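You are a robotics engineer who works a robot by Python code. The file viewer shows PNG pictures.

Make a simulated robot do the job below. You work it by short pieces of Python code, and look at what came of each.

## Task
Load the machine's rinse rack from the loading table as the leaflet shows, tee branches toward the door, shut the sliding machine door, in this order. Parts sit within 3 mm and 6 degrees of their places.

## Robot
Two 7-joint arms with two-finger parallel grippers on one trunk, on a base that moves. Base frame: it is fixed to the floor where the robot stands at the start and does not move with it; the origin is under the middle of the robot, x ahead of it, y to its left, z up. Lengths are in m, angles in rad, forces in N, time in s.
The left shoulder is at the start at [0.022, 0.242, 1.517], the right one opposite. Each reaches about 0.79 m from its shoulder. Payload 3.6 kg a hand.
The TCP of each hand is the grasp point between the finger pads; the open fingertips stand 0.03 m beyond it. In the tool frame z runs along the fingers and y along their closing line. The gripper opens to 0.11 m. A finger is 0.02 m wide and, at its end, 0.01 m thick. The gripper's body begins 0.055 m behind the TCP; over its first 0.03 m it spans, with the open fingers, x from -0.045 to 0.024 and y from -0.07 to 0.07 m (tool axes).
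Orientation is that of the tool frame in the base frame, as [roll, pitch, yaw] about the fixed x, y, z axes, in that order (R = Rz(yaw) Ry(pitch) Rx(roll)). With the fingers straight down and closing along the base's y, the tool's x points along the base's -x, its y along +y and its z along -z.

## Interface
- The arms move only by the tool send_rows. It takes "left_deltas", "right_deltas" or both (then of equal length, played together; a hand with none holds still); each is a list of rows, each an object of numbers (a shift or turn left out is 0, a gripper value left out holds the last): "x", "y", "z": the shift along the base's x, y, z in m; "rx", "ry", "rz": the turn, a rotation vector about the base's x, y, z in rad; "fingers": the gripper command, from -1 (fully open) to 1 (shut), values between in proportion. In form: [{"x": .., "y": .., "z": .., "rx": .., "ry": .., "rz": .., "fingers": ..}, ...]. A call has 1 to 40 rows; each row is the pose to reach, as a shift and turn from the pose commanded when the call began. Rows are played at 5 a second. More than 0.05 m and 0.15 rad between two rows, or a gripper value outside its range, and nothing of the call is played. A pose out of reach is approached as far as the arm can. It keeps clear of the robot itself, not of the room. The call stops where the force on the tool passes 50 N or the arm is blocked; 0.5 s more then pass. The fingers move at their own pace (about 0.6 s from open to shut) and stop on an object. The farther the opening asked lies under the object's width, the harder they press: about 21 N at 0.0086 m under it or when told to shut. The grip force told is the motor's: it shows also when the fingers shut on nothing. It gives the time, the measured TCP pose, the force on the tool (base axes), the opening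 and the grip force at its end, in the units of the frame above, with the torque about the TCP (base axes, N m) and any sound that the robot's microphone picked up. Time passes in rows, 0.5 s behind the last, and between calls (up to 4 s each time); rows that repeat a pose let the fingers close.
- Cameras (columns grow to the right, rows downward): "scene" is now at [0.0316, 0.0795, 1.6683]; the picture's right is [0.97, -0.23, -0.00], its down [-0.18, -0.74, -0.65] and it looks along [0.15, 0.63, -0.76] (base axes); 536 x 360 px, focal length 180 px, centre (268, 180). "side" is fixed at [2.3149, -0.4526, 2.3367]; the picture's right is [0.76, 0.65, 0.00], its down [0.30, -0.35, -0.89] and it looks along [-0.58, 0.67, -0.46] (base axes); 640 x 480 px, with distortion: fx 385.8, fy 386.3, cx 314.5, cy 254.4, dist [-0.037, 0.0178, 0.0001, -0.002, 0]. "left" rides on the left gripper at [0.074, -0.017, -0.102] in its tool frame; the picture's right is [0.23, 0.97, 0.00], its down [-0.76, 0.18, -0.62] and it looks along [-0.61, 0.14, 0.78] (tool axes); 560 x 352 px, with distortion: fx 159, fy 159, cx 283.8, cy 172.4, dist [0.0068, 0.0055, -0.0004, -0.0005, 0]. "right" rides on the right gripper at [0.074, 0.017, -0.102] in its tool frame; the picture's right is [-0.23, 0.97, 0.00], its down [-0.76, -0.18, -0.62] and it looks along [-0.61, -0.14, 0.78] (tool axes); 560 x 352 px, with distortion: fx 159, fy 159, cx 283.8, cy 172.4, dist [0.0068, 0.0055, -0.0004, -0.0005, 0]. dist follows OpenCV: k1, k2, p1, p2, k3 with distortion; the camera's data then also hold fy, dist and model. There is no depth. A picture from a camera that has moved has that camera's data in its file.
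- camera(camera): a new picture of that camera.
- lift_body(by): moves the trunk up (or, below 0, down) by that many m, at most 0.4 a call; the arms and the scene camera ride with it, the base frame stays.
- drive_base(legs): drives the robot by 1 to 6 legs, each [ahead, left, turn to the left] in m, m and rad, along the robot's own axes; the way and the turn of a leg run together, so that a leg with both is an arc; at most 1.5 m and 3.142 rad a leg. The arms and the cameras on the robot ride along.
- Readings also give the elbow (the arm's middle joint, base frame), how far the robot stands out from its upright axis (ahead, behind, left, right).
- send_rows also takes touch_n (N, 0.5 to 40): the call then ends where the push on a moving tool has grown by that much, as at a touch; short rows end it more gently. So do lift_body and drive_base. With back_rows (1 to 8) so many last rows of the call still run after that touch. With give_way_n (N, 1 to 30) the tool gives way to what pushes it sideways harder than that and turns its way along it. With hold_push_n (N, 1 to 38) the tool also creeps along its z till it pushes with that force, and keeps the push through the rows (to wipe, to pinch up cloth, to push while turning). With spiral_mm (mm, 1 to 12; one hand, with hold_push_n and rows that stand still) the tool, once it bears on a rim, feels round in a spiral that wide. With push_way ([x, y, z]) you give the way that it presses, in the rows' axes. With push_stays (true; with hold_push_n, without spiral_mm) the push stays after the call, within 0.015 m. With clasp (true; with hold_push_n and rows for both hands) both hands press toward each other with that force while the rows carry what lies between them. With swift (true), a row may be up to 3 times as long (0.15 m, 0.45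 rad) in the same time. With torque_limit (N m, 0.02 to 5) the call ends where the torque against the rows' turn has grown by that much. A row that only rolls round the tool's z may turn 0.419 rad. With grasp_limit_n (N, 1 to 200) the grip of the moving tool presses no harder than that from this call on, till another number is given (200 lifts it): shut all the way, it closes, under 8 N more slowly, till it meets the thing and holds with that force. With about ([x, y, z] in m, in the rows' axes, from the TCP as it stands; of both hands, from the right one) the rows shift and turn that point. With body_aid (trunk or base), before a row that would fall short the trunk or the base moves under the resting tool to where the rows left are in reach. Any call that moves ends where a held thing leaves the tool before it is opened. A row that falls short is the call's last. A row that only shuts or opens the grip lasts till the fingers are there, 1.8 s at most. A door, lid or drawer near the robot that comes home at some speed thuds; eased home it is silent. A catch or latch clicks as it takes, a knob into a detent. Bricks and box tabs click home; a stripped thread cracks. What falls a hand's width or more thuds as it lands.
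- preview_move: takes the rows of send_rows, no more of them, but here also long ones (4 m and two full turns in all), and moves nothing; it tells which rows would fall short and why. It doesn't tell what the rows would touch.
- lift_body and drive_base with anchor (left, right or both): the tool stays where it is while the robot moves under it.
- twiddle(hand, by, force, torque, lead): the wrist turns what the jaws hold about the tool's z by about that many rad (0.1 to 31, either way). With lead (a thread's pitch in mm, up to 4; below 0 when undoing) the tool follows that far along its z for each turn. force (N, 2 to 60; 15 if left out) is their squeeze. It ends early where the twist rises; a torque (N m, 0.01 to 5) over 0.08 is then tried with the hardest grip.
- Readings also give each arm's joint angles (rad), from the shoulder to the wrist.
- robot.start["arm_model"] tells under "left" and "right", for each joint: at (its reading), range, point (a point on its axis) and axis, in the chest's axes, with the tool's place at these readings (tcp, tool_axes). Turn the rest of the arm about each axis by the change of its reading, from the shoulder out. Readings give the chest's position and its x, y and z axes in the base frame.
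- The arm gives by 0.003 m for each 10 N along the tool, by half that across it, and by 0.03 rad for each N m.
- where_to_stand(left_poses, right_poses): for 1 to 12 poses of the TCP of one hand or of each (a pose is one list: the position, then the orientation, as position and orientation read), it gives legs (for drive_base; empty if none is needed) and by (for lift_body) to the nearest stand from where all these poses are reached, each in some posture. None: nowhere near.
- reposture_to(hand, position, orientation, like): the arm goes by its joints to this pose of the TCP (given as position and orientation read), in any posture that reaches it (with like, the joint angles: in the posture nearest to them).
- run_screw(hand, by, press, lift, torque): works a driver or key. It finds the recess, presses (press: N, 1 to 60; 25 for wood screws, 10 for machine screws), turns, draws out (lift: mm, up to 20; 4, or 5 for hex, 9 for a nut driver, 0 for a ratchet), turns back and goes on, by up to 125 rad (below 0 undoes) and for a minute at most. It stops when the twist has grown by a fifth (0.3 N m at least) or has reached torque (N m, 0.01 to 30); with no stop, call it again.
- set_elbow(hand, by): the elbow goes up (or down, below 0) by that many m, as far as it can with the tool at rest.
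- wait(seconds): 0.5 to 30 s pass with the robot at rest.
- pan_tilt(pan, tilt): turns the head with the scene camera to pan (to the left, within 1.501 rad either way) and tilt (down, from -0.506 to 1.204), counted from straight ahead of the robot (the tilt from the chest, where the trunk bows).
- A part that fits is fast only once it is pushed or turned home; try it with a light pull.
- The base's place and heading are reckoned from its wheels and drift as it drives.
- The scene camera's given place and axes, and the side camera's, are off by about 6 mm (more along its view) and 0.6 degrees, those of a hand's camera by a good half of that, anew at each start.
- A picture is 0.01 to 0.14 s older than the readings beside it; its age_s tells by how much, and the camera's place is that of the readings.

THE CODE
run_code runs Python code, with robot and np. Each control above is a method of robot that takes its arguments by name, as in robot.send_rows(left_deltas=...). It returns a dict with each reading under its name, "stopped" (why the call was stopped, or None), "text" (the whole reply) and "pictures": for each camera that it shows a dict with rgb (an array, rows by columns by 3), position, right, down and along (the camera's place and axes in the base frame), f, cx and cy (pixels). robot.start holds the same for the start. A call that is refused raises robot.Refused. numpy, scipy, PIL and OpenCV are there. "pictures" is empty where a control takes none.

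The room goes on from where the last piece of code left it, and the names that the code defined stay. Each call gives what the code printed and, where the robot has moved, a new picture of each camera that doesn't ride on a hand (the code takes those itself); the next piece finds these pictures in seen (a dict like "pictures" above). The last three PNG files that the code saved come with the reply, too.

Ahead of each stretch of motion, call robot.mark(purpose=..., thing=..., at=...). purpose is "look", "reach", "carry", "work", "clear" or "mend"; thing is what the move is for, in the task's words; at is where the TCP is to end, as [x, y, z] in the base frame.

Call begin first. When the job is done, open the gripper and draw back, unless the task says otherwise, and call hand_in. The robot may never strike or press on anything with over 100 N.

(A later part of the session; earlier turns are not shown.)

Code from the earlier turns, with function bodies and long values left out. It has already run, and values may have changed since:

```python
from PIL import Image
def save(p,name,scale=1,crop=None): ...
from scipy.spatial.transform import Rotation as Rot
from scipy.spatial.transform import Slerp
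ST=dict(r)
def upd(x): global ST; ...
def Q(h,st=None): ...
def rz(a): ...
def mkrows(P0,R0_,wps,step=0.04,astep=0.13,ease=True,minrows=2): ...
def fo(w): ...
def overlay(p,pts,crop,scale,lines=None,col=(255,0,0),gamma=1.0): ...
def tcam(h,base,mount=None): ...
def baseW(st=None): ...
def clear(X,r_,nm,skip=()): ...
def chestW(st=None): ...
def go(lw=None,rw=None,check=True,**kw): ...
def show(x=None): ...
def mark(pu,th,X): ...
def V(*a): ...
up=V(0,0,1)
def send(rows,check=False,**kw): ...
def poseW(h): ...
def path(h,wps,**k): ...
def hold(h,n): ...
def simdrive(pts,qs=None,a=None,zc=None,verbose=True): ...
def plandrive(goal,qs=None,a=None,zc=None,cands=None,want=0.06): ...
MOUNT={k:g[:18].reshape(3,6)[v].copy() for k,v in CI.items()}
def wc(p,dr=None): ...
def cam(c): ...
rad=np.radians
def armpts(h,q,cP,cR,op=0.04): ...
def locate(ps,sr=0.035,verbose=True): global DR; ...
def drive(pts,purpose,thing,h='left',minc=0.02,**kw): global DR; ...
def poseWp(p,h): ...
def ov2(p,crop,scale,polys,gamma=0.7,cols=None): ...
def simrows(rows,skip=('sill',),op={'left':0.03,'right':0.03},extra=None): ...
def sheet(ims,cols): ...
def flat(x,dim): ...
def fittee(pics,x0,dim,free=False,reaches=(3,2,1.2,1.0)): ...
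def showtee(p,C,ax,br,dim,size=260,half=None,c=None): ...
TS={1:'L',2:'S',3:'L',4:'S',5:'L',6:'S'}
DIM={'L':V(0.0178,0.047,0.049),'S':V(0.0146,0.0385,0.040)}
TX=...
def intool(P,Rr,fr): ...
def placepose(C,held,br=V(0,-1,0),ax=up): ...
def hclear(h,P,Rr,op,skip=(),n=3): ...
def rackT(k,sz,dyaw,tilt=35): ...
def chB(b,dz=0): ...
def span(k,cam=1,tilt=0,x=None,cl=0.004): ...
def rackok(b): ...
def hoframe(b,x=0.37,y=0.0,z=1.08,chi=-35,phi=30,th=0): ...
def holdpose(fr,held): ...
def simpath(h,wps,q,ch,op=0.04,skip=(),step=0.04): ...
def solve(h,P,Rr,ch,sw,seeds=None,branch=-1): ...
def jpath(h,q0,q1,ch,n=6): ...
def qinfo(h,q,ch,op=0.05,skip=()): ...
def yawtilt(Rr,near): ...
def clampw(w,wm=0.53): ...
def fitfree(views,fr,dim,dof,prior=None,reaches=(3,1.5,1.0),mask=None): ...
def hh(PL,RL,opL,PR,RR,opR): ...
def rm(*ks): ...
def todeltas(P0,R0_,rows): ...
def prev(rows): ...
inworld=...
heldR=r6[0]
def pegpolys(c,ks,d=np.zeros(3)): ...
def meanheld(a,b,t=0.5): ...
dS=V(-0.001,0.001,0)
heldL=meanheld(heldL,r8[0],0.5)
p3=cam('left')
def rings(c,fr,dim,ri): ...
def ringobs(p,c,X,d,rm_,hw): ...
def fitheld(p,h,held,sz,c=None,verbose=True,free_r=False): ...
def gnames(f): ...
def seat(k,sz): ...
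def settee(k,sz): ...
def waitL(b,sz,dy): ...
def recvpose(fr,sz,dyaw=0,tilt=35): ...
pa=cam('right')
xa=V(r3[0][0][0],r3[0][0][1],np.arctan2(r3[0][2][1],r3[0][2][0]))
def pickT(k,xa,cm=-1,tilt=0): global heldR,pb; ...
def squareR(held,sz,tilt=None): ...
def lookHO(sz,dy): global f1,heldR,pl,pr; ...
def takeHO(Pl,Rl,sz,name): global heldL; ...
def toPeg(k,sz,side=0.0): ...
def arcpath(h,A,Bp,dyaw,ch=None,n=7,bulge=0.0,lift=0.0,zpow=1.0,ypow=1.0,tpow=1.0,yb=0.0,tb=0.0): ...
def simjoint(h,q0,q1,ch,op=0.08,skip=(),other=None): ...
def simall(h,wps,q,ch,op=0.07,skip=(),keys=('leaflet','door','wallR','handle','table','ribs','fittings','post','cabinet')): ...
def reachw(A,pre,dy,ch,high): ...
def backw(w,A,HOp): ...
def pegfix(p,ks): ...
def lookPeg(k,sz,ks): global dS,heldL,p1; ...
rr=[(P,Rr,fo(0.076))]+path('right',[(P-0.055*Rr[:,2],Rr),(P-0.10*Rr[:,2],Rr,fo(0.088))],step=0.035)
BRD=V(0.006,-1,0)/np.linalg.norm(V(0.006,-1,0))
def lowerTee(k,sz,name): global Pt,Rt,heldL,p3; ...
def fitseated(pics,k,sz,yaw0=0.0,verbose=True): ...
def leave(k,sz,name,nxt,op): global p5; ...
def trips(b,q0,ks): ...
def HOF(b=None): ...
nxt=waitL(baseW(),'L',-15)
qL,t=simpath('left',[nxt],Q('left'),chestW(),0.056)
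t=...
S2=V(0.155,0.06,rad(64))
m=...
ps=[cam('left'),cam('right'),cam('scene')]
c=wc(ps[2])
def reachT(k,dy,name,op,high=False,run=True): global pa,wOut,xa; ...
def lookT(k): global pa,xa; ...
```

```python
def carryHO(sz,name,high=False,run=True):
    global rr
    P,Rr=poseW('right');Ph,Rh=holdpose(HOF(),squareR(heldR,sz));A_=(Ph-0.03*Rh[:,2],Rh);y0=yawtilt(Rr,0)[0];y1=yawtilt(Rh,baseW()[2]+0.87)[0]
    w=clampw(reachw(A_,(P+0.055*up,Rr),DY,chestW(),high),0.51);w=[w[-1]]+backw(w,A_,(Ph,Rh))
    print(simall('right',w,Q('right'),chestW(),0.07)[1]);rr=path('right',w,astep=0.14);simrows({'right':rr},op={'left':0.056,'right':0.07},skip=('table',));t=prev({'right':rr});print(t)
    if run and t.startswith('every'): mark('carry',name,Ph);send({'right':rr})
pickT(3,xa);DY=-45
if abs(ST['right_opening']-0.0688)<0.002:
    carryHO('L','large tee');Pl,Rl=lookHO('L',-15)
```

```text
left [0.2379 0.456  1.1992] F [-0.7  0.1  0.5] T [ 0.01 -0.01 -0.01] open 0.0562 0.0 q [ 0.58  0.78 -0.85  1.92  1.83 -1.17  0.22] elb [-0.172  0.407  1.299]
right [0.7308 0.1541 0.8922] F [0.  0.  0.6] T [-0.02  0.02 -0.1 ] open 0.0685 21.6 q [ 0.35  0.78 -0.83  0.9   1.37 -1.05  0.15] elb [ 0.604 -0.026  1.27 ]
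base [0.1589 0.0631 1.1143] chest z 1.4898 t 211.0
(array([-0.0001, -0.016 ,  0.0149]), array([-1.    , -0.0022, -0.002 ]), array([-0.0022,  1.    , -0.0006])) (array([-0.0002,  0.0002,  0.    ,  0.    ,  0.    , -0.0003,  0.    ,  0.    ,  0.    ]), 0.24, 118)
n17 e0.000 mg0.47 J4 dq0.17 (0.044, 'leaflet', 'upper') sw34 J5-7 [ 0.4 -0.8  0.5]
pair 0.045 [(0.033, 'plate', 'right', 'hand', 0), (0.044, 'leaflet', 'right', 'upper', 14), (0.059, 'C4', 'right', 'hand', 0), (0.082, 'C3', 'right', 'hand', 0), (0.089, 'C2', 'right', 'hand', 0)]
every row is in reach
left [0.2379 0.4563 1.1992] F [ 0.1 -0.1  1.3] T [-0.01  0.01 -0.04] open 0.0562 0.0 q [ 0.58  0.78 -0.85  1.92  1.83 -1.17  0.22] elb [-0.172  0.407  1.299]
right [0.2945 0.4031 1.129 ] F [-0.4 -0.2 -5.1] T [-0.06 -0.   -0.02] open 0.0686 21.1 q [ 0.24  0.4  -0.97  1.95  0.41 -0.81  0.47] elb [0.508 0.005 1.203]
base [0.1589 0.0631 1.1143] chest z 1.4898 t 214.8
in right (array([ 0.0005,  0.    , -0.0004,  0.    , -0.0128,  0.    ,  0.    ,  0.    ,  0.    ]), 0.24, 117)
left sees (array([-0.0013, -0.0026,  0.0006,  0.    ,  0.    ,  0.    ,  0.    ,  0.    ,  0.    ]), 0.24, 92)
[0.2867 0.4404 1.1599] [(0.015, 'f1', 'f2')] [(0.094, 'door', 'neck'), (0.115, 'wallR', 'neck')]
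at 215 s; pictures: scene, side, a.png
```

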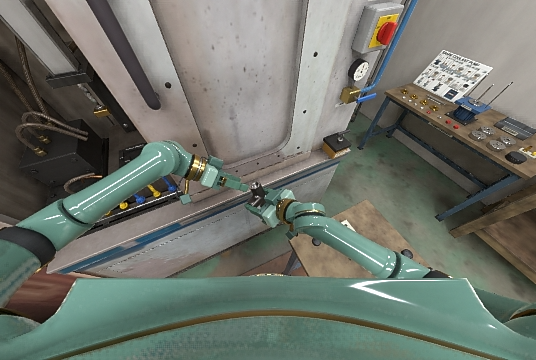

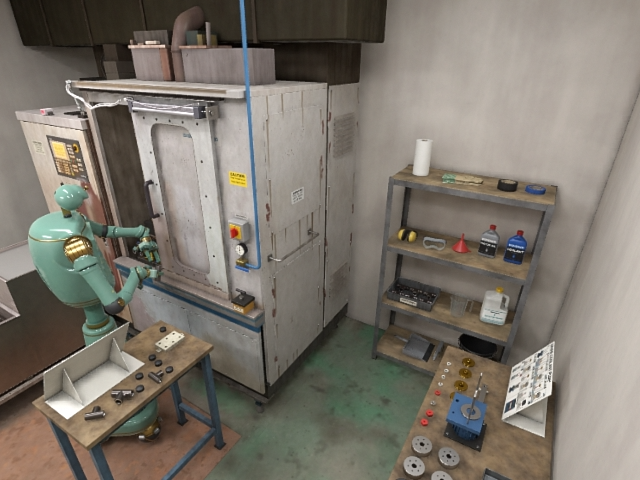

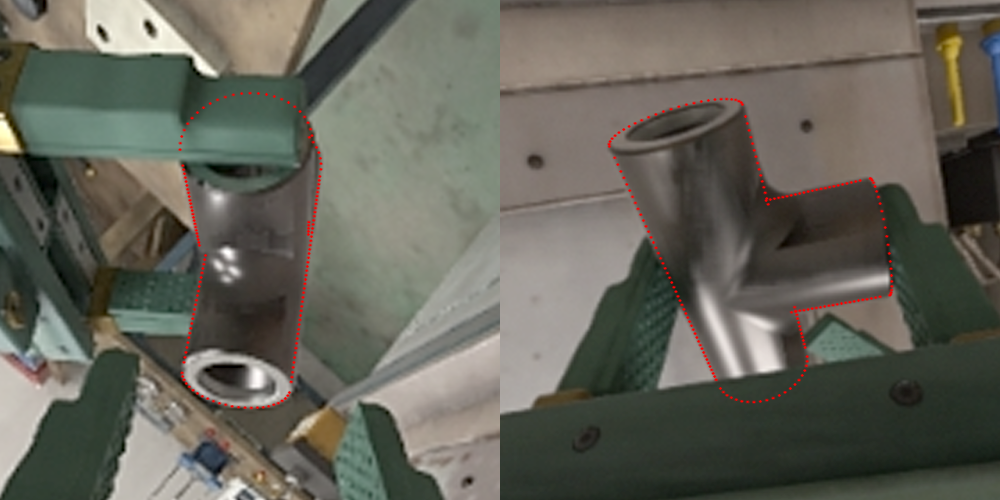

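```python
takeHO(Pl,Rl,'L','large tee')
Pt,Rt,wl=toPeg(6,'L',side=-0.012);P0,R0_=poseW('left');sl=Slerp([0,1],Rot.from_matrix(np.array([R0_,Rt])))
wl=[(V(0.10,0.50,1.16),sl(0.55).as_matrix()),(V(-0.04,0.585,1.155),Rt)]+wl
rl=hold('left',3)+path('left',wl,step=0.04)
P,Rr=poseW('right');A=(P-0.055*Rr[:,2],Rr);Pk,Rk,fk_=span(4,-1);DY=-116
wOut=clampw(reachw(A,(Pk+0.065*up,Rk),DY,chestW(),True),0.51)
print(simall('right',[A]+wOut+[(Pk,Rk)],Q('right'),chestW(),0.076)[1],hclear('right',Pk,Rk,0.074,skip=('table',)))
rr=[(P,Rr,fo(0.088))]+path('right',[x+((fo(0.074),) if i>2 else ()) for i,x in enumerate([A]+wOut)],astep=0.14)
print(len(rl),len(rr));qq=simrows({'left':rl,'right':rr},op={'left':0.039,'right':0.088},skip=('table',))
print(simpath('left',[(Pt,Rt)],qq['left'],chestW(),0.039,skip=('peg6',))[1]);print(prev({'left':rl,'right':rr}))
```

```text
left [0.2872 0.4412 1.1614] F [ 0.1 -0.  -0.4] T [-0.02 -0.04 -0.04] open 0.0383 21.2 q [ 0.58  0.61 -0.92  1.8   1.66 -1.13  0.23] elb [-0.127  0.399  1.27 ]
right [0.2947 0.4042 1.1298] F [-0.9  0.3 -5.2] T [-0.11  0.03  0.04] open 0.0686 20.6 q [ 0.24  0.4  -0.97  1.95  0.41 -0.82  0.47] elb [0.509 0.003 1.202]
base [0.1589 0.0631 1.1143] chest z 1.4898 t 217.0
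(array([0.0191, 0.0003, 0.0425]), array([-0.5741,  0.0014, -0.8188]), array([ 0.7907, -0.2587, -0.5549]))
n22 e0.000 mg0.31 J4 dq0.19 (0.036, 'leaflet', 'fore') sw76 J5-7 [ 1.3 -1.1  1. ] [(0.006, 'C4', 'f1'), (0.009, 'T4', 'f2'), (0.01, 'T4b', 'f1')]
18 22
pair 0.017 [(0.022, 'door', 'left', 'hand', 17), (0.043, 'T4', 'right', 'hand', 21), (0.043, 'T4b', 'right', 'hand', 21), (0.044, 'leaflet', 'right', 'upper', 2), (0.045, 'wallR', 'left', 'hand', 17)]
n 4 err 0.0000 mg 1.03 J4 |J6|min 0.83 dq 0.12 [(0.022, 'door', 'hand')] [(0.123, 'handle', 'wrist')] q [ 0.5   0.75 -0.7   1.13  0.85 -0.83  0.72] sw 67
every row is in reach
at 217 s; pictures: scene, side
```

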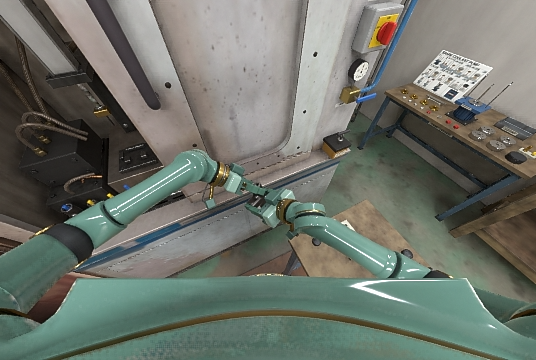

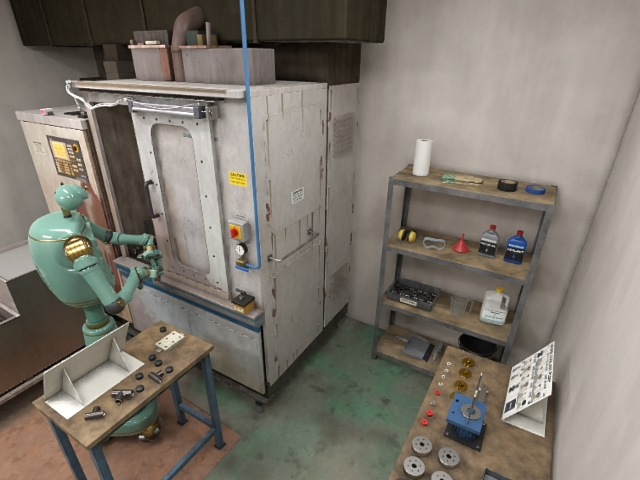

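```python
rr=[(a,b_,(fo(0.071) if f is not None and abs(f-fo(0.074))<1e-6 else f)) for a,b_,f in rr]
mark('carry','large tee',Pt);send({'left':rl,'right':rr})
lookPeg(6,'L',(4,5,6));import shutil;shutil.copy('a.png','b.png')
lookT(4)
print([x for x in clear(*armpts('right',Q('right'),*chestW())) if x[1]=='leaflet'])
```

```text
left [-0.0105  0.7323  1.1456] F [-0.2 -0.1 -1. ] T [-0.02 -0.03  0.02] open 0.0383 20.6 q [ 0.52  0.94 -0.62  1.5   1.03 -1.17  0.9 ] elb [-0.215  0.399  1.325]
right [ 0.7694 -0.016   0.9549] F [-0.6 -0.  -0.1] T [-0.01  0.    0.01] open 0.0705 0.0 q [-0.38  0.91  0.04  1.27  1.37 -1.23  1.2 ] elb [ 0.586 -0.178  1.298]
base [0.1589 0.0631 1.1143] chest z 1.4902 t 222.7
held [ 0.0207 -0.0001  0.0422] tilt 35.6 yaw -15.4 lean 0.006 rm 0.0155 ring 41 0.0042 res 0.24
pegs (array([0.0013, 0.0025, 0.    ]), 0.25, 55)
[-0.0025 -0.0059  0.1153] (array([0.0018, 0.0095, 1.    ]), array([ 0.0019, -1.    ,  0.0095]))
(array([ 0.7676, -0.0289,  1.5041,  0.0153,  0.038 ,  0.0413]), 0.24, 101) [ 0.7707 -0.0286  1.5271]
[(0.078, 'leaflet', 'hand')]
at 223 s; pictures: scene, side, b.png, a.png
```

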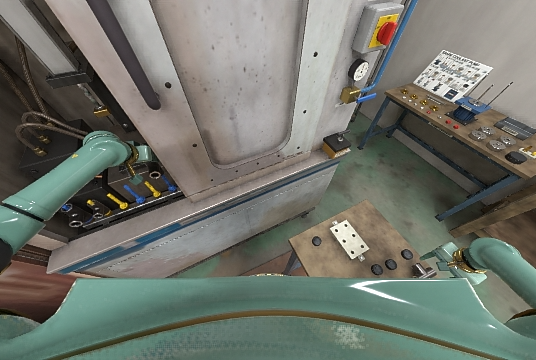

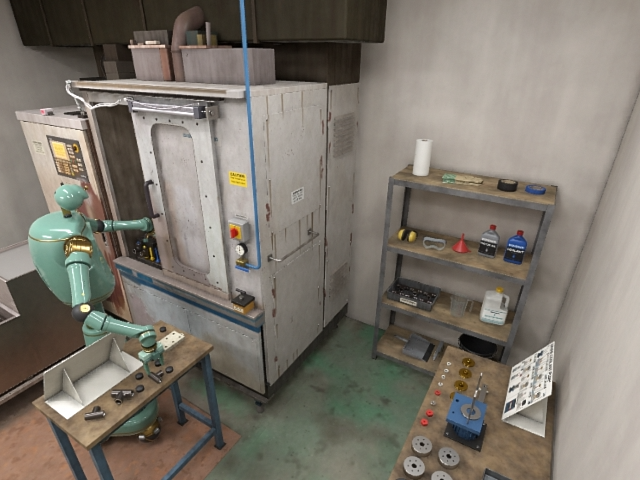

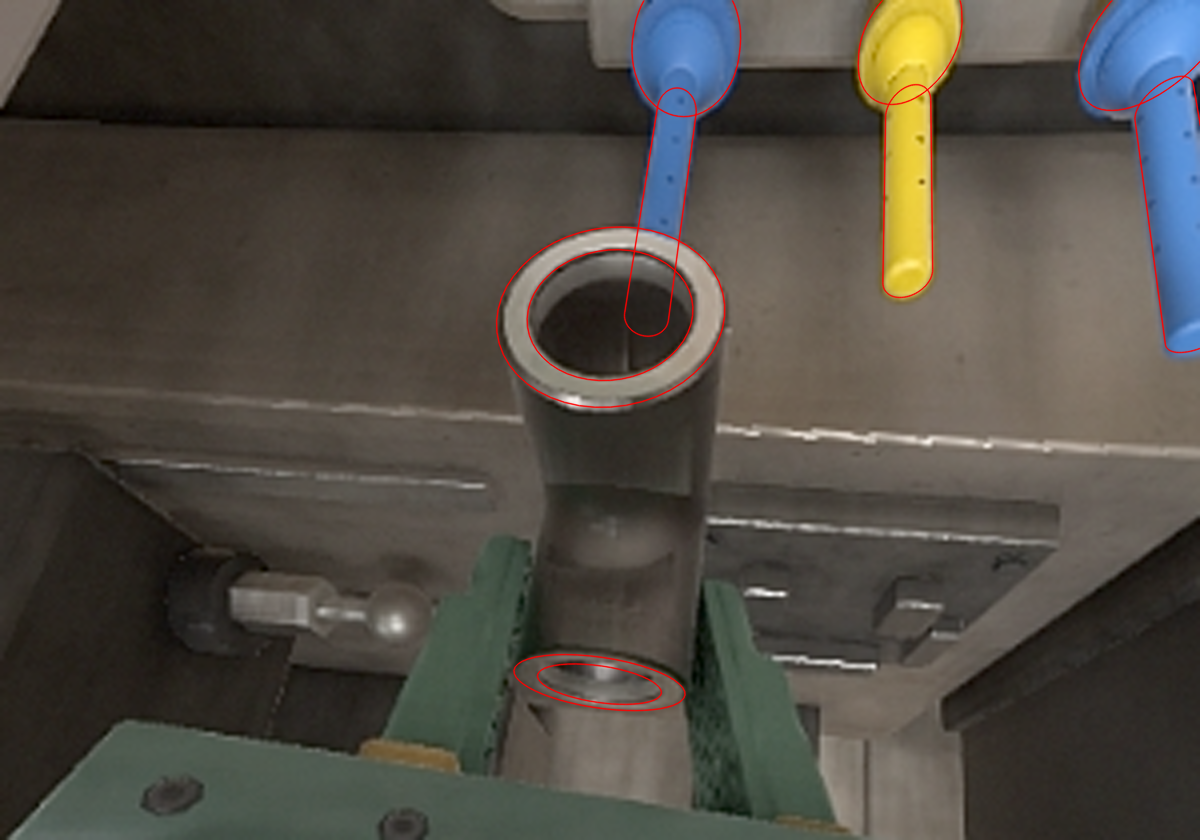

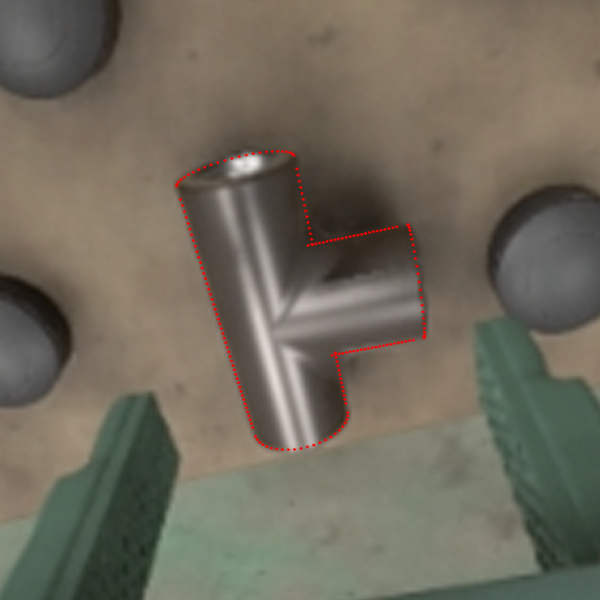

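```python
for i in range(3):
    x=robot.camera(camera='left');print({k:x[k] for k in x if 'left_ft' in k or 'left_mom' in k or k=='clock' or k=='left_position'})
print(hclear('left',*poseW('left'),0.038))
c1=cam('scene');save(c1,'a.png',6,(70,110,220,230))
```

```text
{}
{}
{}
[(0.022, 'door', 'body'), (0.045, 'wallR', 'body'), (0.077, 'peg6', 'f2')]
at 223 s; pictures: a.png
```

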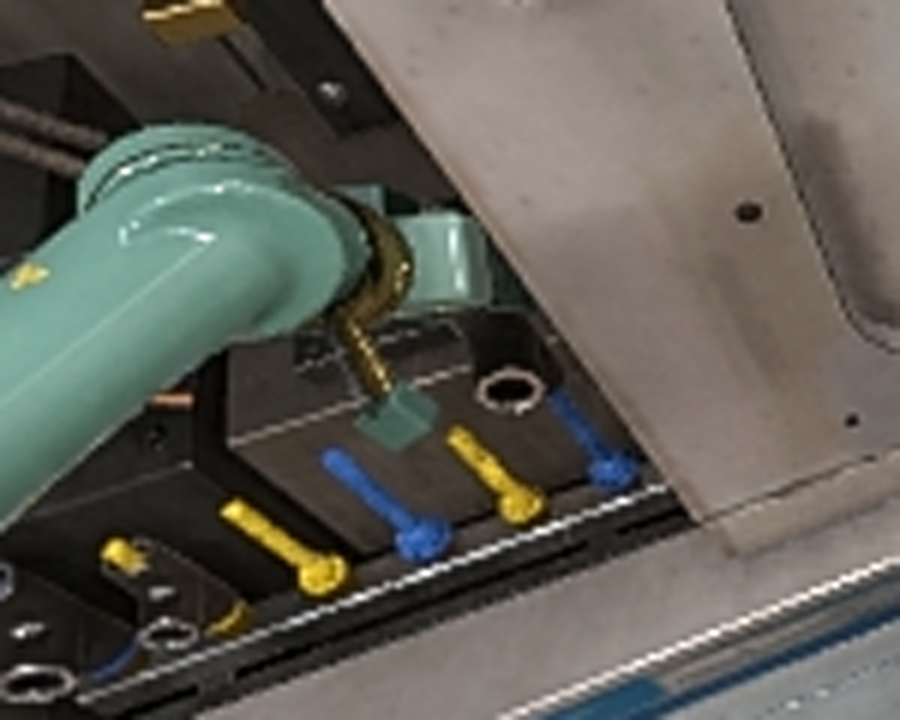

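```python
x=upd(robot.wait(seconds=0.5));show();print([l for l in x['text'].split('\n') if 'force' in l])
```

```text
left [-0.0107  0.7324  1.1456] F [0.4 0.8 0. ] T [0.01 0.02 0.  ] open 0.0383 21.3 q [ 0.52  0.94 -0.62  1.5   1.03 -1.17  0.9 ] elb [-0.217  0.402  1.327]
right [ 0.7694 -0.016   0.9549] F [-0.2 -0.2 -0.4] T [-0.01  0.01 -0.01] open 0.0705 0.0 q [-0.38  0.91  0.04  1.27  1.37 -1.23  1.2 ] elb [ 0.586 -0.178  1.298]
base [0.1589 0.0631 1.1143] chest z 1.4902 t 223.2
['left_ft_force: [0.3, 0.9, 0.0]', 'left_mean force: [-0.11, -0.18, -0.16]', 'left_grip_force: 21.3', 'right_ft_force: [-0.2, -0.2, -0.4]', 'right_mean force: [0.01, 0.19, 0.17]', 'right_grip_force: 0.0']
at 223 s; pictures: scene, side
```

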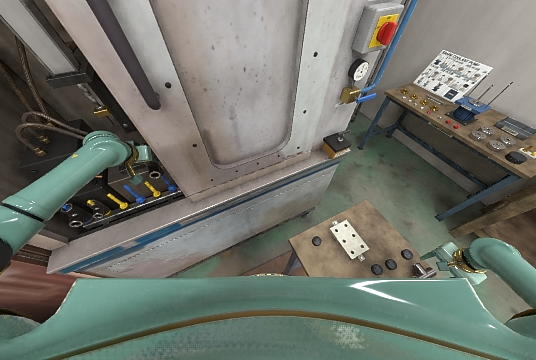

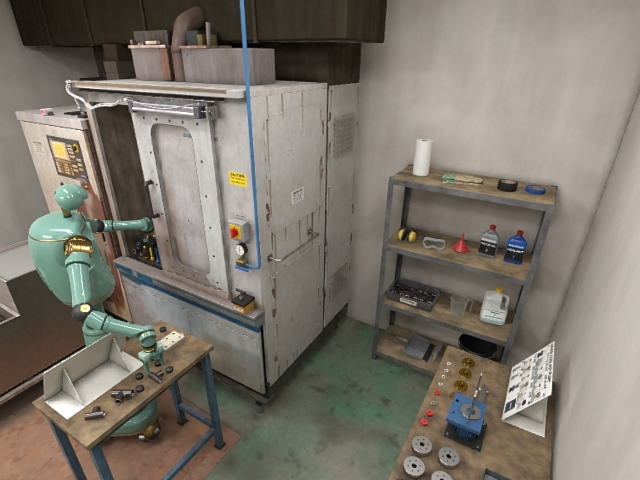

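```python
def lowerTee(k,sz,name):
    global p3,heldL,Pt,Rt
    Pt,Rt=placepose(seat(k,sz)+dS,heldL,BRD);h0=poseW('left')[0][2]-Pt[2];mark('carry',name,Pt)
    rows=[(Pt+(h0-0.003)*up,Rt,None)]+mkrows(Pt+(h0-0.003)*up,Rt,[(Pt+0.018*up,Rt)],step=0.025)
    send({'left':rows})
    if ST['stopped']: return
    go(lw=[(Pt-0.005*up,Rt)],step=0.006,touch_n=6.0,check=False)
    p3=cam('left');h1=fitheld(p3,'left',heldL,sz);fw=inworld(*poseWp(p3,'left'),h1);print(fw[0]-seat(k,sz)-dS,fw[1:],'hand',poseW('left')[0]-Pt);heldL=h1
    Image.fromarray(overlay(wc(p3),None,(150,10,410,210),4,gamma=0.7)).save('a.png')
lowerTee(6,'L','large tee')
```

```text
left [-0.0068  0.7383  1.0463] F [0.8 0.2 0.1] T [0.   0.   0.02] open 0.0383 21.0 q [ 0.5   0.77 -0.67  1.19  0.86 -0.88  0.74] elb [-0.176  0.395  1.288]
right [ 0.7691 -0.0163  0.9546] F [-0.6  0.2  0.2] T [-0.01 -0.01 -0.03] open 0.0705 0.1 q [-0.38  0.91  0.04  1.27  1.37 -1.22  1.2 ] elb [ 0.586 -0.178  1.298]
base [0.1589 0.0631 1.1143] chest z 1.4903 t 224.9
left [-0.0078  0.738   1.0297] F [ 0.7 -1.2  1. ] T [ 0.02 -0.12 -0.03] open 0.0383 21.6 q [ 0.49  0.73 -0.68  1.12  0.82 -0.81  0.72] elb [-0.167  0.392  1.282]
right [ 0.7687 -0.0166  0.9552] F [0.1 0.1 0.3] T [ 0.02  0.01 -0.02] open 0.0705 0.1 q [-0.38  0.91  0.04  1.27  1.37 -1.22  1.2 ] elb [ 0.586 -0.178  1.298]
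base [0.1588 0.063  1.1123] chest z 1.4912 t 226.4
held [ 0.021  -0.0002  0.0423] tilt 35.5 yaw -15.1 lean 0.01 rm 0.0158 ring 41 0.0044 res 0.25
[ 0.0004 -0.0001 -0.0009] (array([-0.0082, -0.0016,  1.    ]), array([ 0.0055, -1.    , -0.0016])) hand [-0.0006  0.0011 -0.0015]
at 226 s; pictures: scene, side, a.png
```

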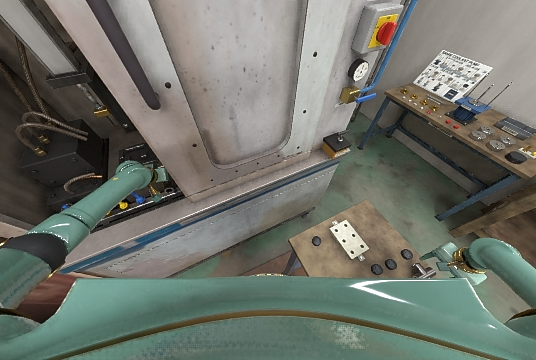

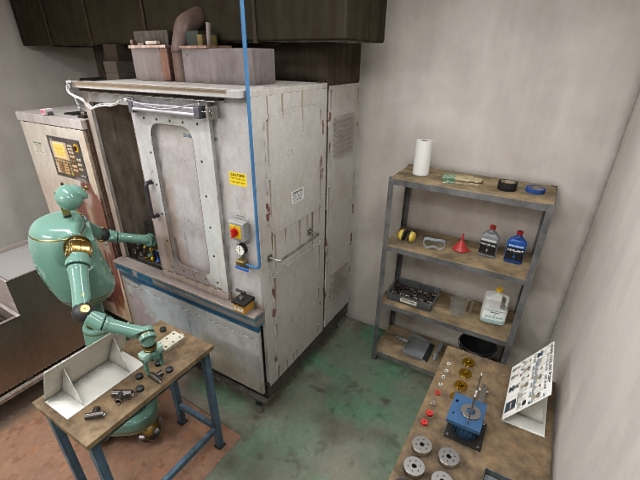

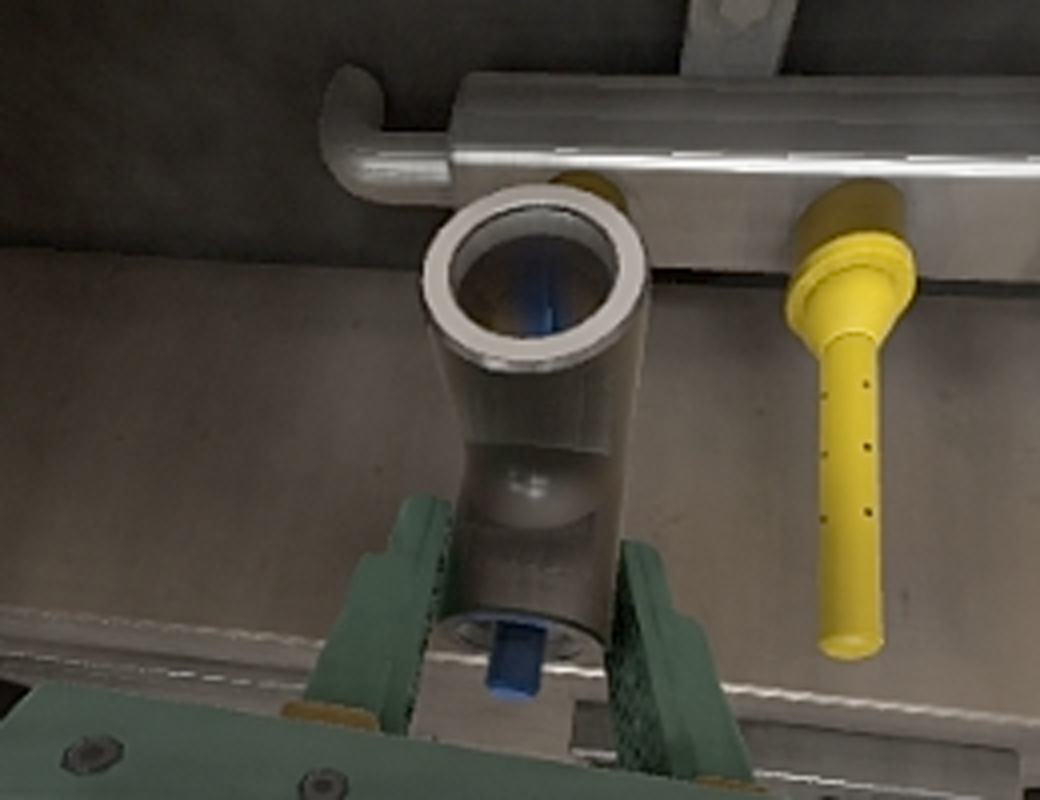

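```python
settee(6,'L');P,Rr=poseW('left');ya=yawtilt(Rr,1.5)[0];bk=rz(ya)@V(-1,0,0);nxt=waitL(baseW(),'S',0);sl=Slerp([0,1],Rot.from_matrix(np.array([Rr,nxt[1]])))
rl=[(P,Rr,fo(0.053))]+path('left',[(P-0.045*Rr[:,2],Rr),(P+0.10*bk+V(-0.005,0,0.08),Rr),(V(-0.01,0.55,1.14),sl(0.15).as_matrix()),(V(0.11,0.49,1.17),sl(0.55).as_matrix(),fo(0.048)),nxt+(fo(0.048),)],step=0.04)
Pk,Rk,f0=span(4,-1,x=xa,cl=0.004)
rr=hold('right',3)+path('right',[(Pk+0.035*up,Rk),(Pk,Rk)],step=0.022)+[(Pk,Rk,None),(Pk,Rk,1.0)]
print(len(rl),len(rr));simrows({'left':rl,'right':rr},op={'left':0.053,'right':0.071},skip=('table','T4','T4b','R6','R6b','peg6'));print(hclear('right',Pk,Rk,0.0705,skip=('table',)))
mark('reach','small tee',Pk);send({'left':rl,'right':rr},check=True)
pb=cam('right');h0=intool(*poseWp(pb,'right'),f0);ct=tcam('right',pb,MOUNT['right'])
r_=fitfree([(pb,ct)],h0,DIM['S'],[0,1,5]);heldR=r_[0];print(h0,r_[2:]);rm('T4','T4b')
Image.fromarray(showtee(pb,*heldR,DIM['S'],size=500,half=90,c=ct)).save('a.png')
c1=cam('scene');save(c1,'b.png',6,(50,130,220,240));fitseated([c1],6,'L')
carryHO('S','small tee',high=True,run=False)
```

```text
15 9
pair 0.568 [(0.007, 'C4', 'right', 'hand', 5), (0.019, 'peg5', 'left', 'hand', 0), (0.021, 'door', 'left', 'hand', 0), (0.033, 'C6', 'right', 'hand', 5), (0.033, 'pedestal', 'left', 'hand', 0)]
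[(0.008, 'C4', 'f1'), (0.008, 'T4', 'f2'), (0.008, 'T4b', 'f1')]
left [0.243  0.444  1.1978] F [-1.3 -0.4  0.3] T [ 0.01 -0.03  0.  ] open 0.0485 0.1 q [ 0.53  0.74 -0.82  2.04  1.54 -1.26  0.71] elb [-0.162  0.399  1.287]
right [ 0.7706 -0.0153  0.8931] F [ 1.1  0.2 -0.5] T [0.1  0.05 0.04] open 0.0573 21.0 q [-0.15  0.77 -0.06  0.93  1.28 -1.12  1.  ] elb [ 0.575 -0.127  1.26 ]
base [0.1589 0.0631 1.1143] chest z 1.4916 t 230.1
(array([ 0.0021, -0.0138,  0.0188]), array([-1.    , -0.0045, -0.003 ]), array([-0.0045,  1.    , -0.0006])) (array([0.0008, 0.0002, 0.    , 0.    , 0.    , 0.0115, 0.    , 0.    , 0.    ]), 0.25, 136)
tee 6 shift [ 0.0023  0.0009 -0.0011] yaw -0.7 lean [-0.1 -0. ] res 0.11 52
n21 e0.000 mg0.38 J4 dq0.18 (0.045, 'leaflet', 'upper') sw35 J5-7 [ 0.4 -0.8  0.5]
pair 0.036 [(0.014, 'C4', 'right', 'hand', 0), (0.037, 'C6', 'right', 'hand', 0), (0.045, 'leaflet', 'right', 'upper', 17), (0.055, 'C5', 'right', 'hand', 0), (0.057, 'C3', 'right', 'hand', 0)]
every row is in reach
at 230 s; pictures: scene, side, a.png, b.png
```

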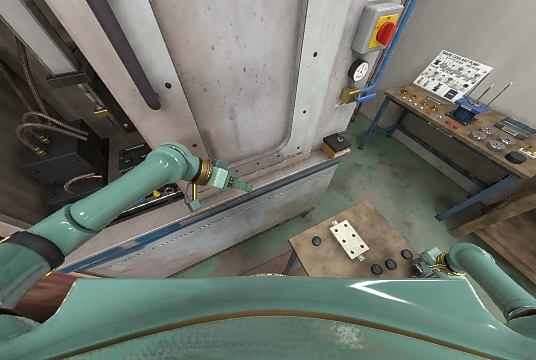

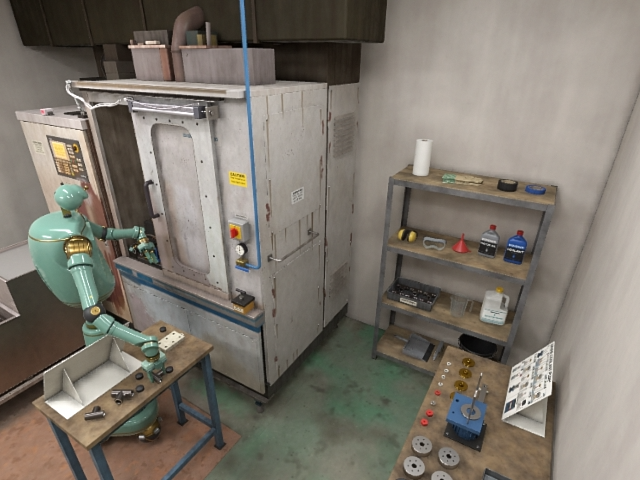

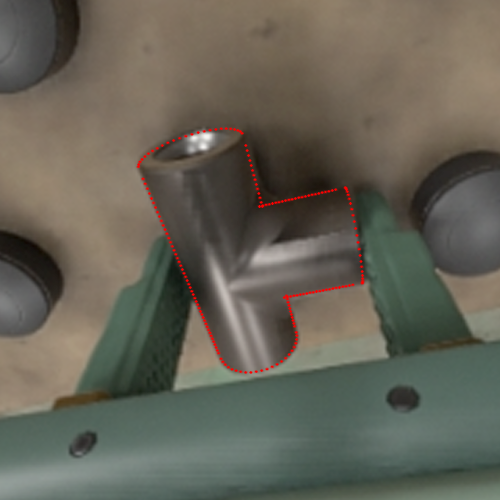

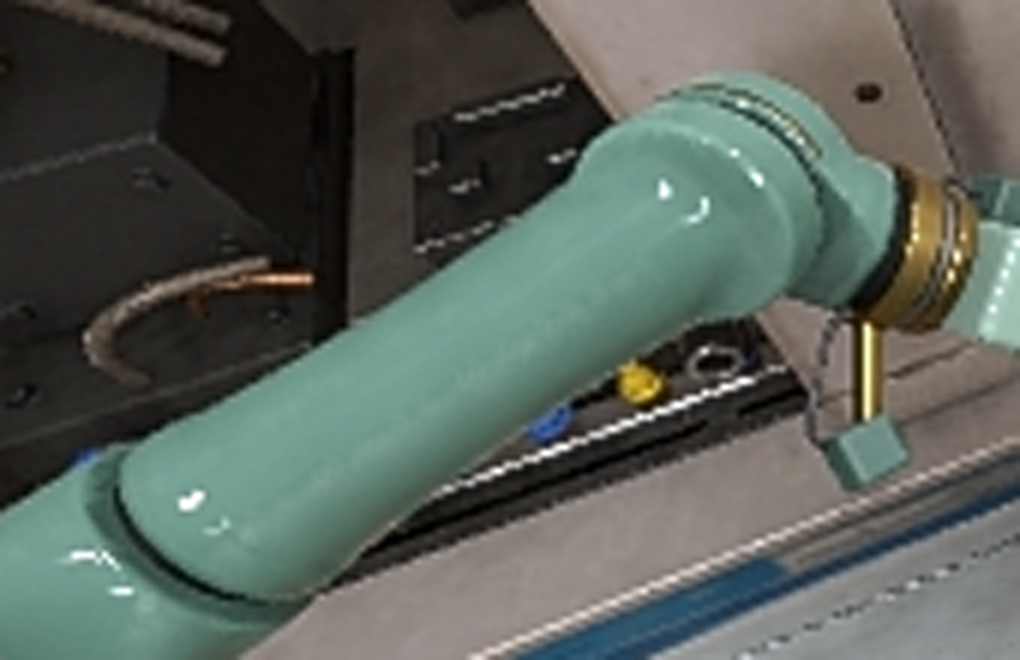

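```python
mark('carry','small tee',rr[-1][0]);send({'right':rr})
Pl,Rl=lookHO('S',0)
```

```text
left [0.2424 0.4448 1.1962] F [0.4 0.5 0.8] T [ 0.02 -0.02  0.02] open 0.0485 0.0 q [ 0.53  0.74 -0.82  2.04  1.54 -1.25  0.71] elb [-0.162  0.4    1.287]
right [0.2948 0.4026 1.1311] F [ 0.4 -0.5 -3.2] T [-0.04 -0.    0.02] open 0.0573 20.9 q [ 0.24  0.41 -0.98  1.96  0.4  -0.81  0.48] elb [0.513 0.004 1.202]
base [0.1589 0.0631 1.1143] chest z 1.4916 t 234.8
in right (array([-0.0008,  0.    ,  0.0012,  0.    , -0.017 ,  0.    ,  0.    ,  0.    ,  0.    ]), 0.2, 130)
left sees (array([0.0015, 0.0043, 0.0007, 0.    , 0.    , 0.    , 0.    , 0.    , 0.    ]), 0.21, 60)
[0.2817 0.4341 1.1564] [(0.01, 'f2', 'g2')] [(0.117, 'door', 'neck'), (0.138, 'wallR', 'neck')]
at 235 s; pictures: scene, side, a.png
```

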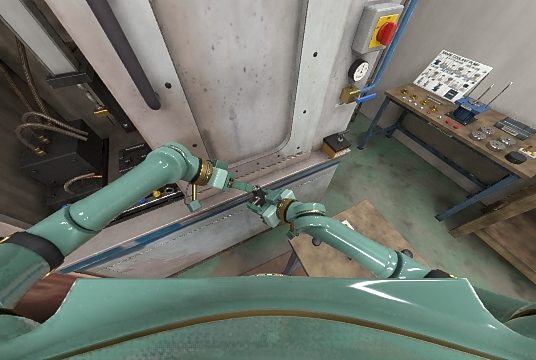

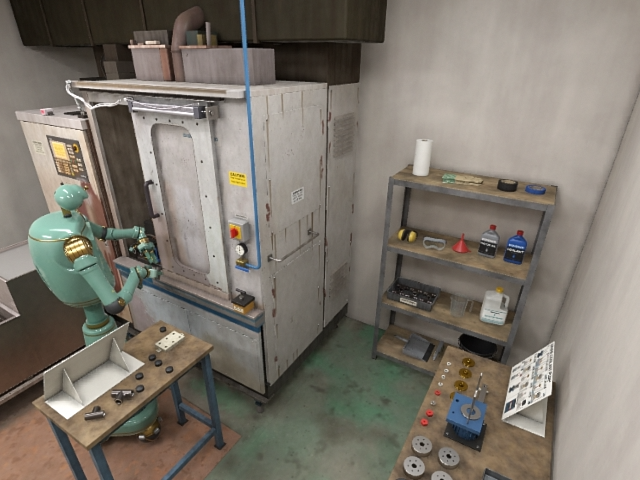

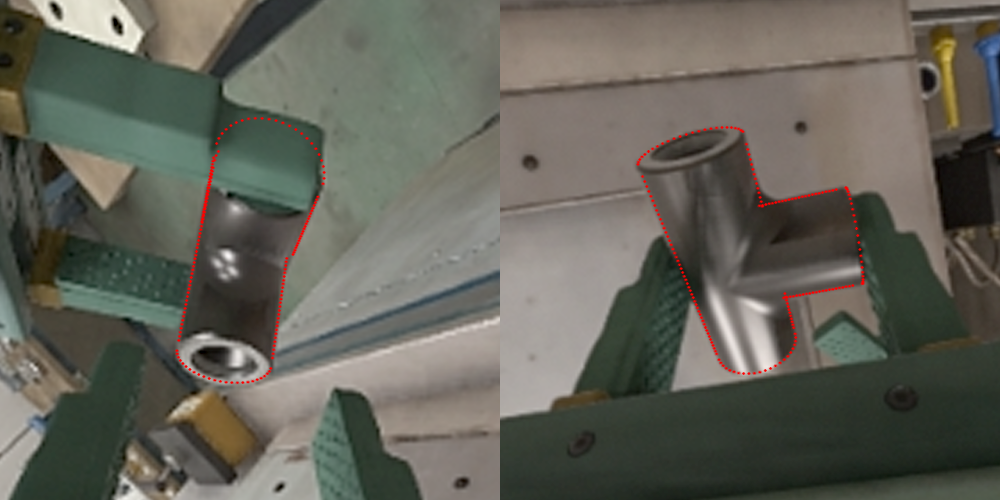

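```python
takeHO(Pl,Rl,'S','small tee')
Pt,Rt,wl=toPeg(3,'S',side=0.015);P0,R0_=poseW('left');sl=Slerp([0,1],Rot.from_matrix(np.array([R0_,Rt])))
wl=[(V(0.10,0.49,1.15),sl(0.45).as_matrix()),(V(-0.10,0.57,1.135),sl(0.9).as_matrix())]+wl
rl=hold('left',3)+path('left',wl,step=0.04)
P,Rr=poseW('right');rr=[(P,Rr,fo(0.076))]+path('right',[(P-0.06*Rr[:,2],Rr)],step=0.035)
qq=simrows({'left':rl,'right':rr},op={'left':0.032,'right':0.076});print(simpath('left',[(Pt,Rt)],qq['left'],chestW(),0.032,skip=('peg3',))[1])
t=prev({'left':rl,'right':rr});print(t)
if t.startswith('every'):
    mark('carry','small tee',Pt);send({'left':rl,'right':rr});lookPeg(3,'S',(3,4,5))
```

```text
left [0.2823 0.4335 1.1563] F [0.1 2.3 0.7] T [-0.06 -0.03 -0.05] open 0.0312 21.1 q [ 0.51  0.59 -0.87  1.92  1.4  -1.23  0.69] elb [-0.127  0.387  1.255]
right [0.2946 0.4014 1.1297] F [ 0.2 -1.3 -1.7] T [ 0.03 -0.    0.05] open 0.0573 20.9 q [ 0.24  0.41 -0.98  1.96  0.41 -0.82  0.48] elb [0.514 0.003 1.2  ]
base [0.1589 0.0631 1.1143] chest z 1.489 t 236.9
(array([0.0148, 0.0004, 0.0396]), array([-0.5736, -0.0008, -0.8192]), array([ 0.8192,  0.0014, -0.5736]))
pair 0.016 [(0.033, 'hose', 'left', 'hand', 19), (0.043, 'hose2', 'left', 'hand', 19), (0.043, 'leaflet', 'right', 'upper', 2), (0.059, 'block', 'left', 'hand', 19), (0.059, 'peg4', 'left', 'hand', 19)]
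n 4 err 0.0001 mg 0.90 J4 |J6|min 0.63 dq 0.13 [(0.019, 'block', 'hand')] [(0.253, 'latch', 'wrist')] q [ 0.3   0.92 -0.47  0.93  1.07 -0.63  0.47] sw 77
every row is in reach
left [-0.2106  0.733   1.1148] F [ 0.4 -0.3  0.5] T [-0.02 -0.03  0.05] open 0.0312 21.2 q [ 0.22  1.18 -0.45  1.3   1.14 -0.82  0.76] elb [-0.282  0.36   1.365]
right [0.3167 0.355  1.1597] F [-1.  -0.4 -1. ] T [-0.06  0.04  0.01] open 0.0755 0.1 q [ 0.16  0.56 -0.93  2.19  0.44 -0.89  0.53] elb [ 0.54  -0.039  1.218]
base [0.1589 0.0631 1.1143] chest z 1.4887 t 241.6
held [ 0.0146 -0.      0.0392] tilt 35.1 yaw -0.5 lean 0.001 rm 0.0127 ring 39 0.004 res 0.22
pegs (array([0.0013, 0.0029, 0.    ]), 0.32, 57)
[-0.0004 -0.0006  0.1003] (array([-0.0018, -0.0021,  1.    ]), array([ 0.0067, -1.    , -0.0021]))
at 242 s; pictures: scene, side, a.png
```

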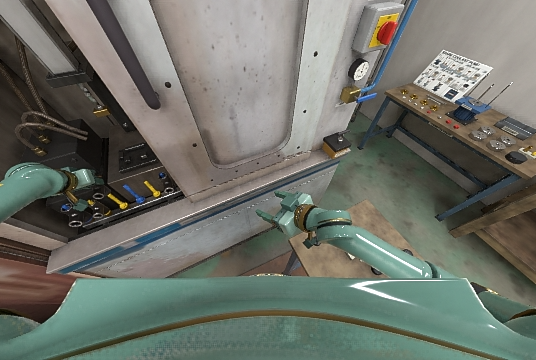

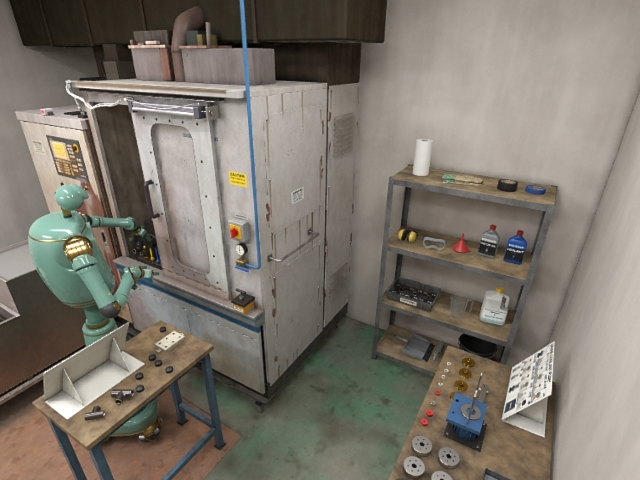

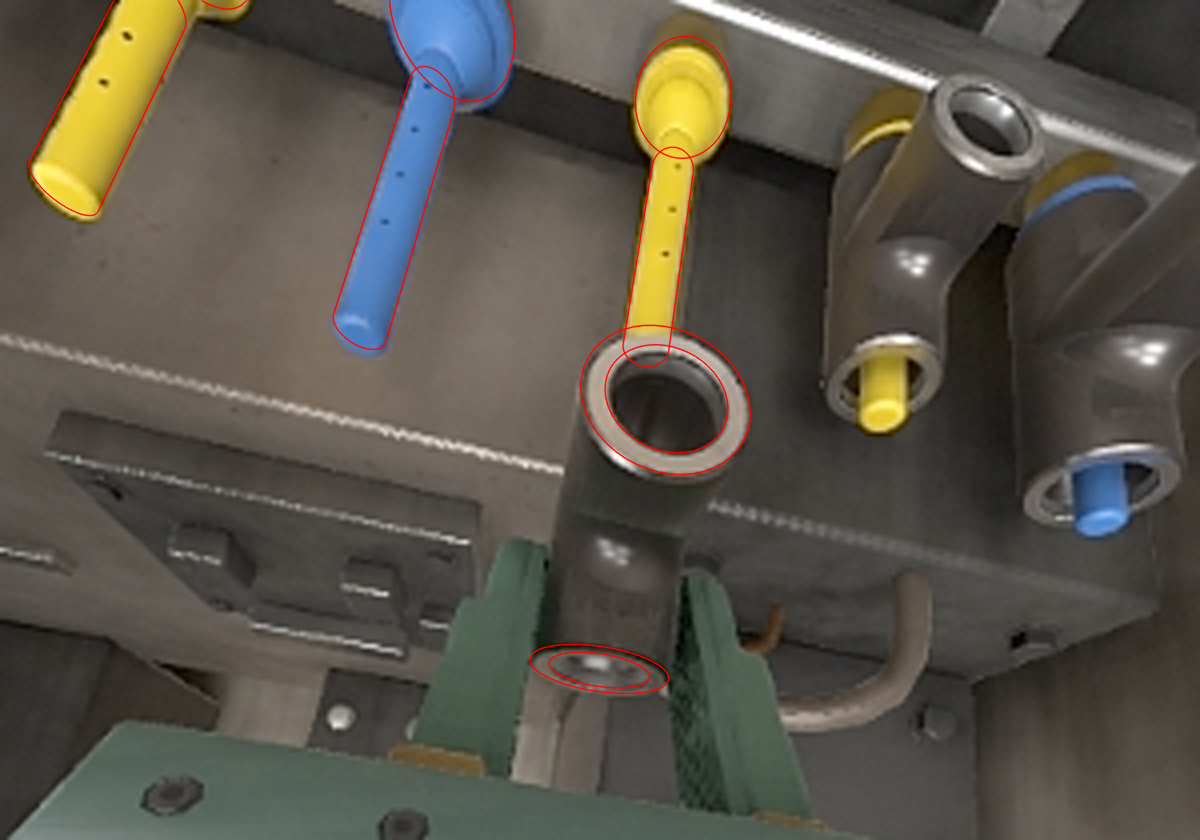

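```python
lowerTee(3,'S','small tee')
```

```text
left [-0.2082  0.7321  1.0333] F [-0.2 -0.4 -0.4] T [ 0.01 -0.05  0.03] open 0.0312 21.1 q [ 0.29  0.98 -0.51  1.01  1.07 -0.66  0.55] elb [-0.243  0.365  1.313]
right [0.3168 0.355  1.1596] F [ 0.6 -1.3 -0.2] T [ 0.    0.01 -0.01] open 0.0755 0.0 q [ 0.16  0.56 -0.93  2.19  0.44 -0.89  0.53] elb [ 0.54  -0.039  1.218]
base [0.1589 0.0631 1.1143] chest z 1.4887 t 243.2
STOPPED: stopped in row 5 (left hand): the force on the tool changed by as much as was asked; the commanded pose now lies on the row's line, as far along as the tool got
left [-0.2104  0.7333  1.0165] F [ 0.  -0.5  0.7] T [-0.03  0.01  0.03] open 0.0312 20.8 q [ 0.32  0.93 -0.52  0.92  1.1  -0.62  0.46] elb [-0.229  0.369  1.303]
right [0.3173 0.3547 1.1626] F [-0.1 -0.5 -0.4] T [-0.03 -0.01  0.03] open 0.0755 0.1 q [ 0.16  0.56 -0.93  2.19  0.44 -0.9   0.54] elb [ 0.539 -0.037  1.215]
base [0.1589 0.0631 1.1143] chest z 1.4887 t 244.8
NOTE ["stopped in row 5 (left hand): the force on the tool changed by as much as was asked; the commanded pose now lies on the row's line, as far along as the tool got"]
held [0.0148 0.0005 0.0408] tilt 36.3 yaw -1.0 lean -0.0 rm 0.0128 ring 41 0.004 res 0.26
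[-0.0005  0.0001  0.0006] (array([-0.0003,  0.0295,  0.9996]), array([ 0.0109, -0.9995,  0.0295])) hand [-0.0009 -0.      0.0017]
at 245 s; pictures: scene, side, a.png
```

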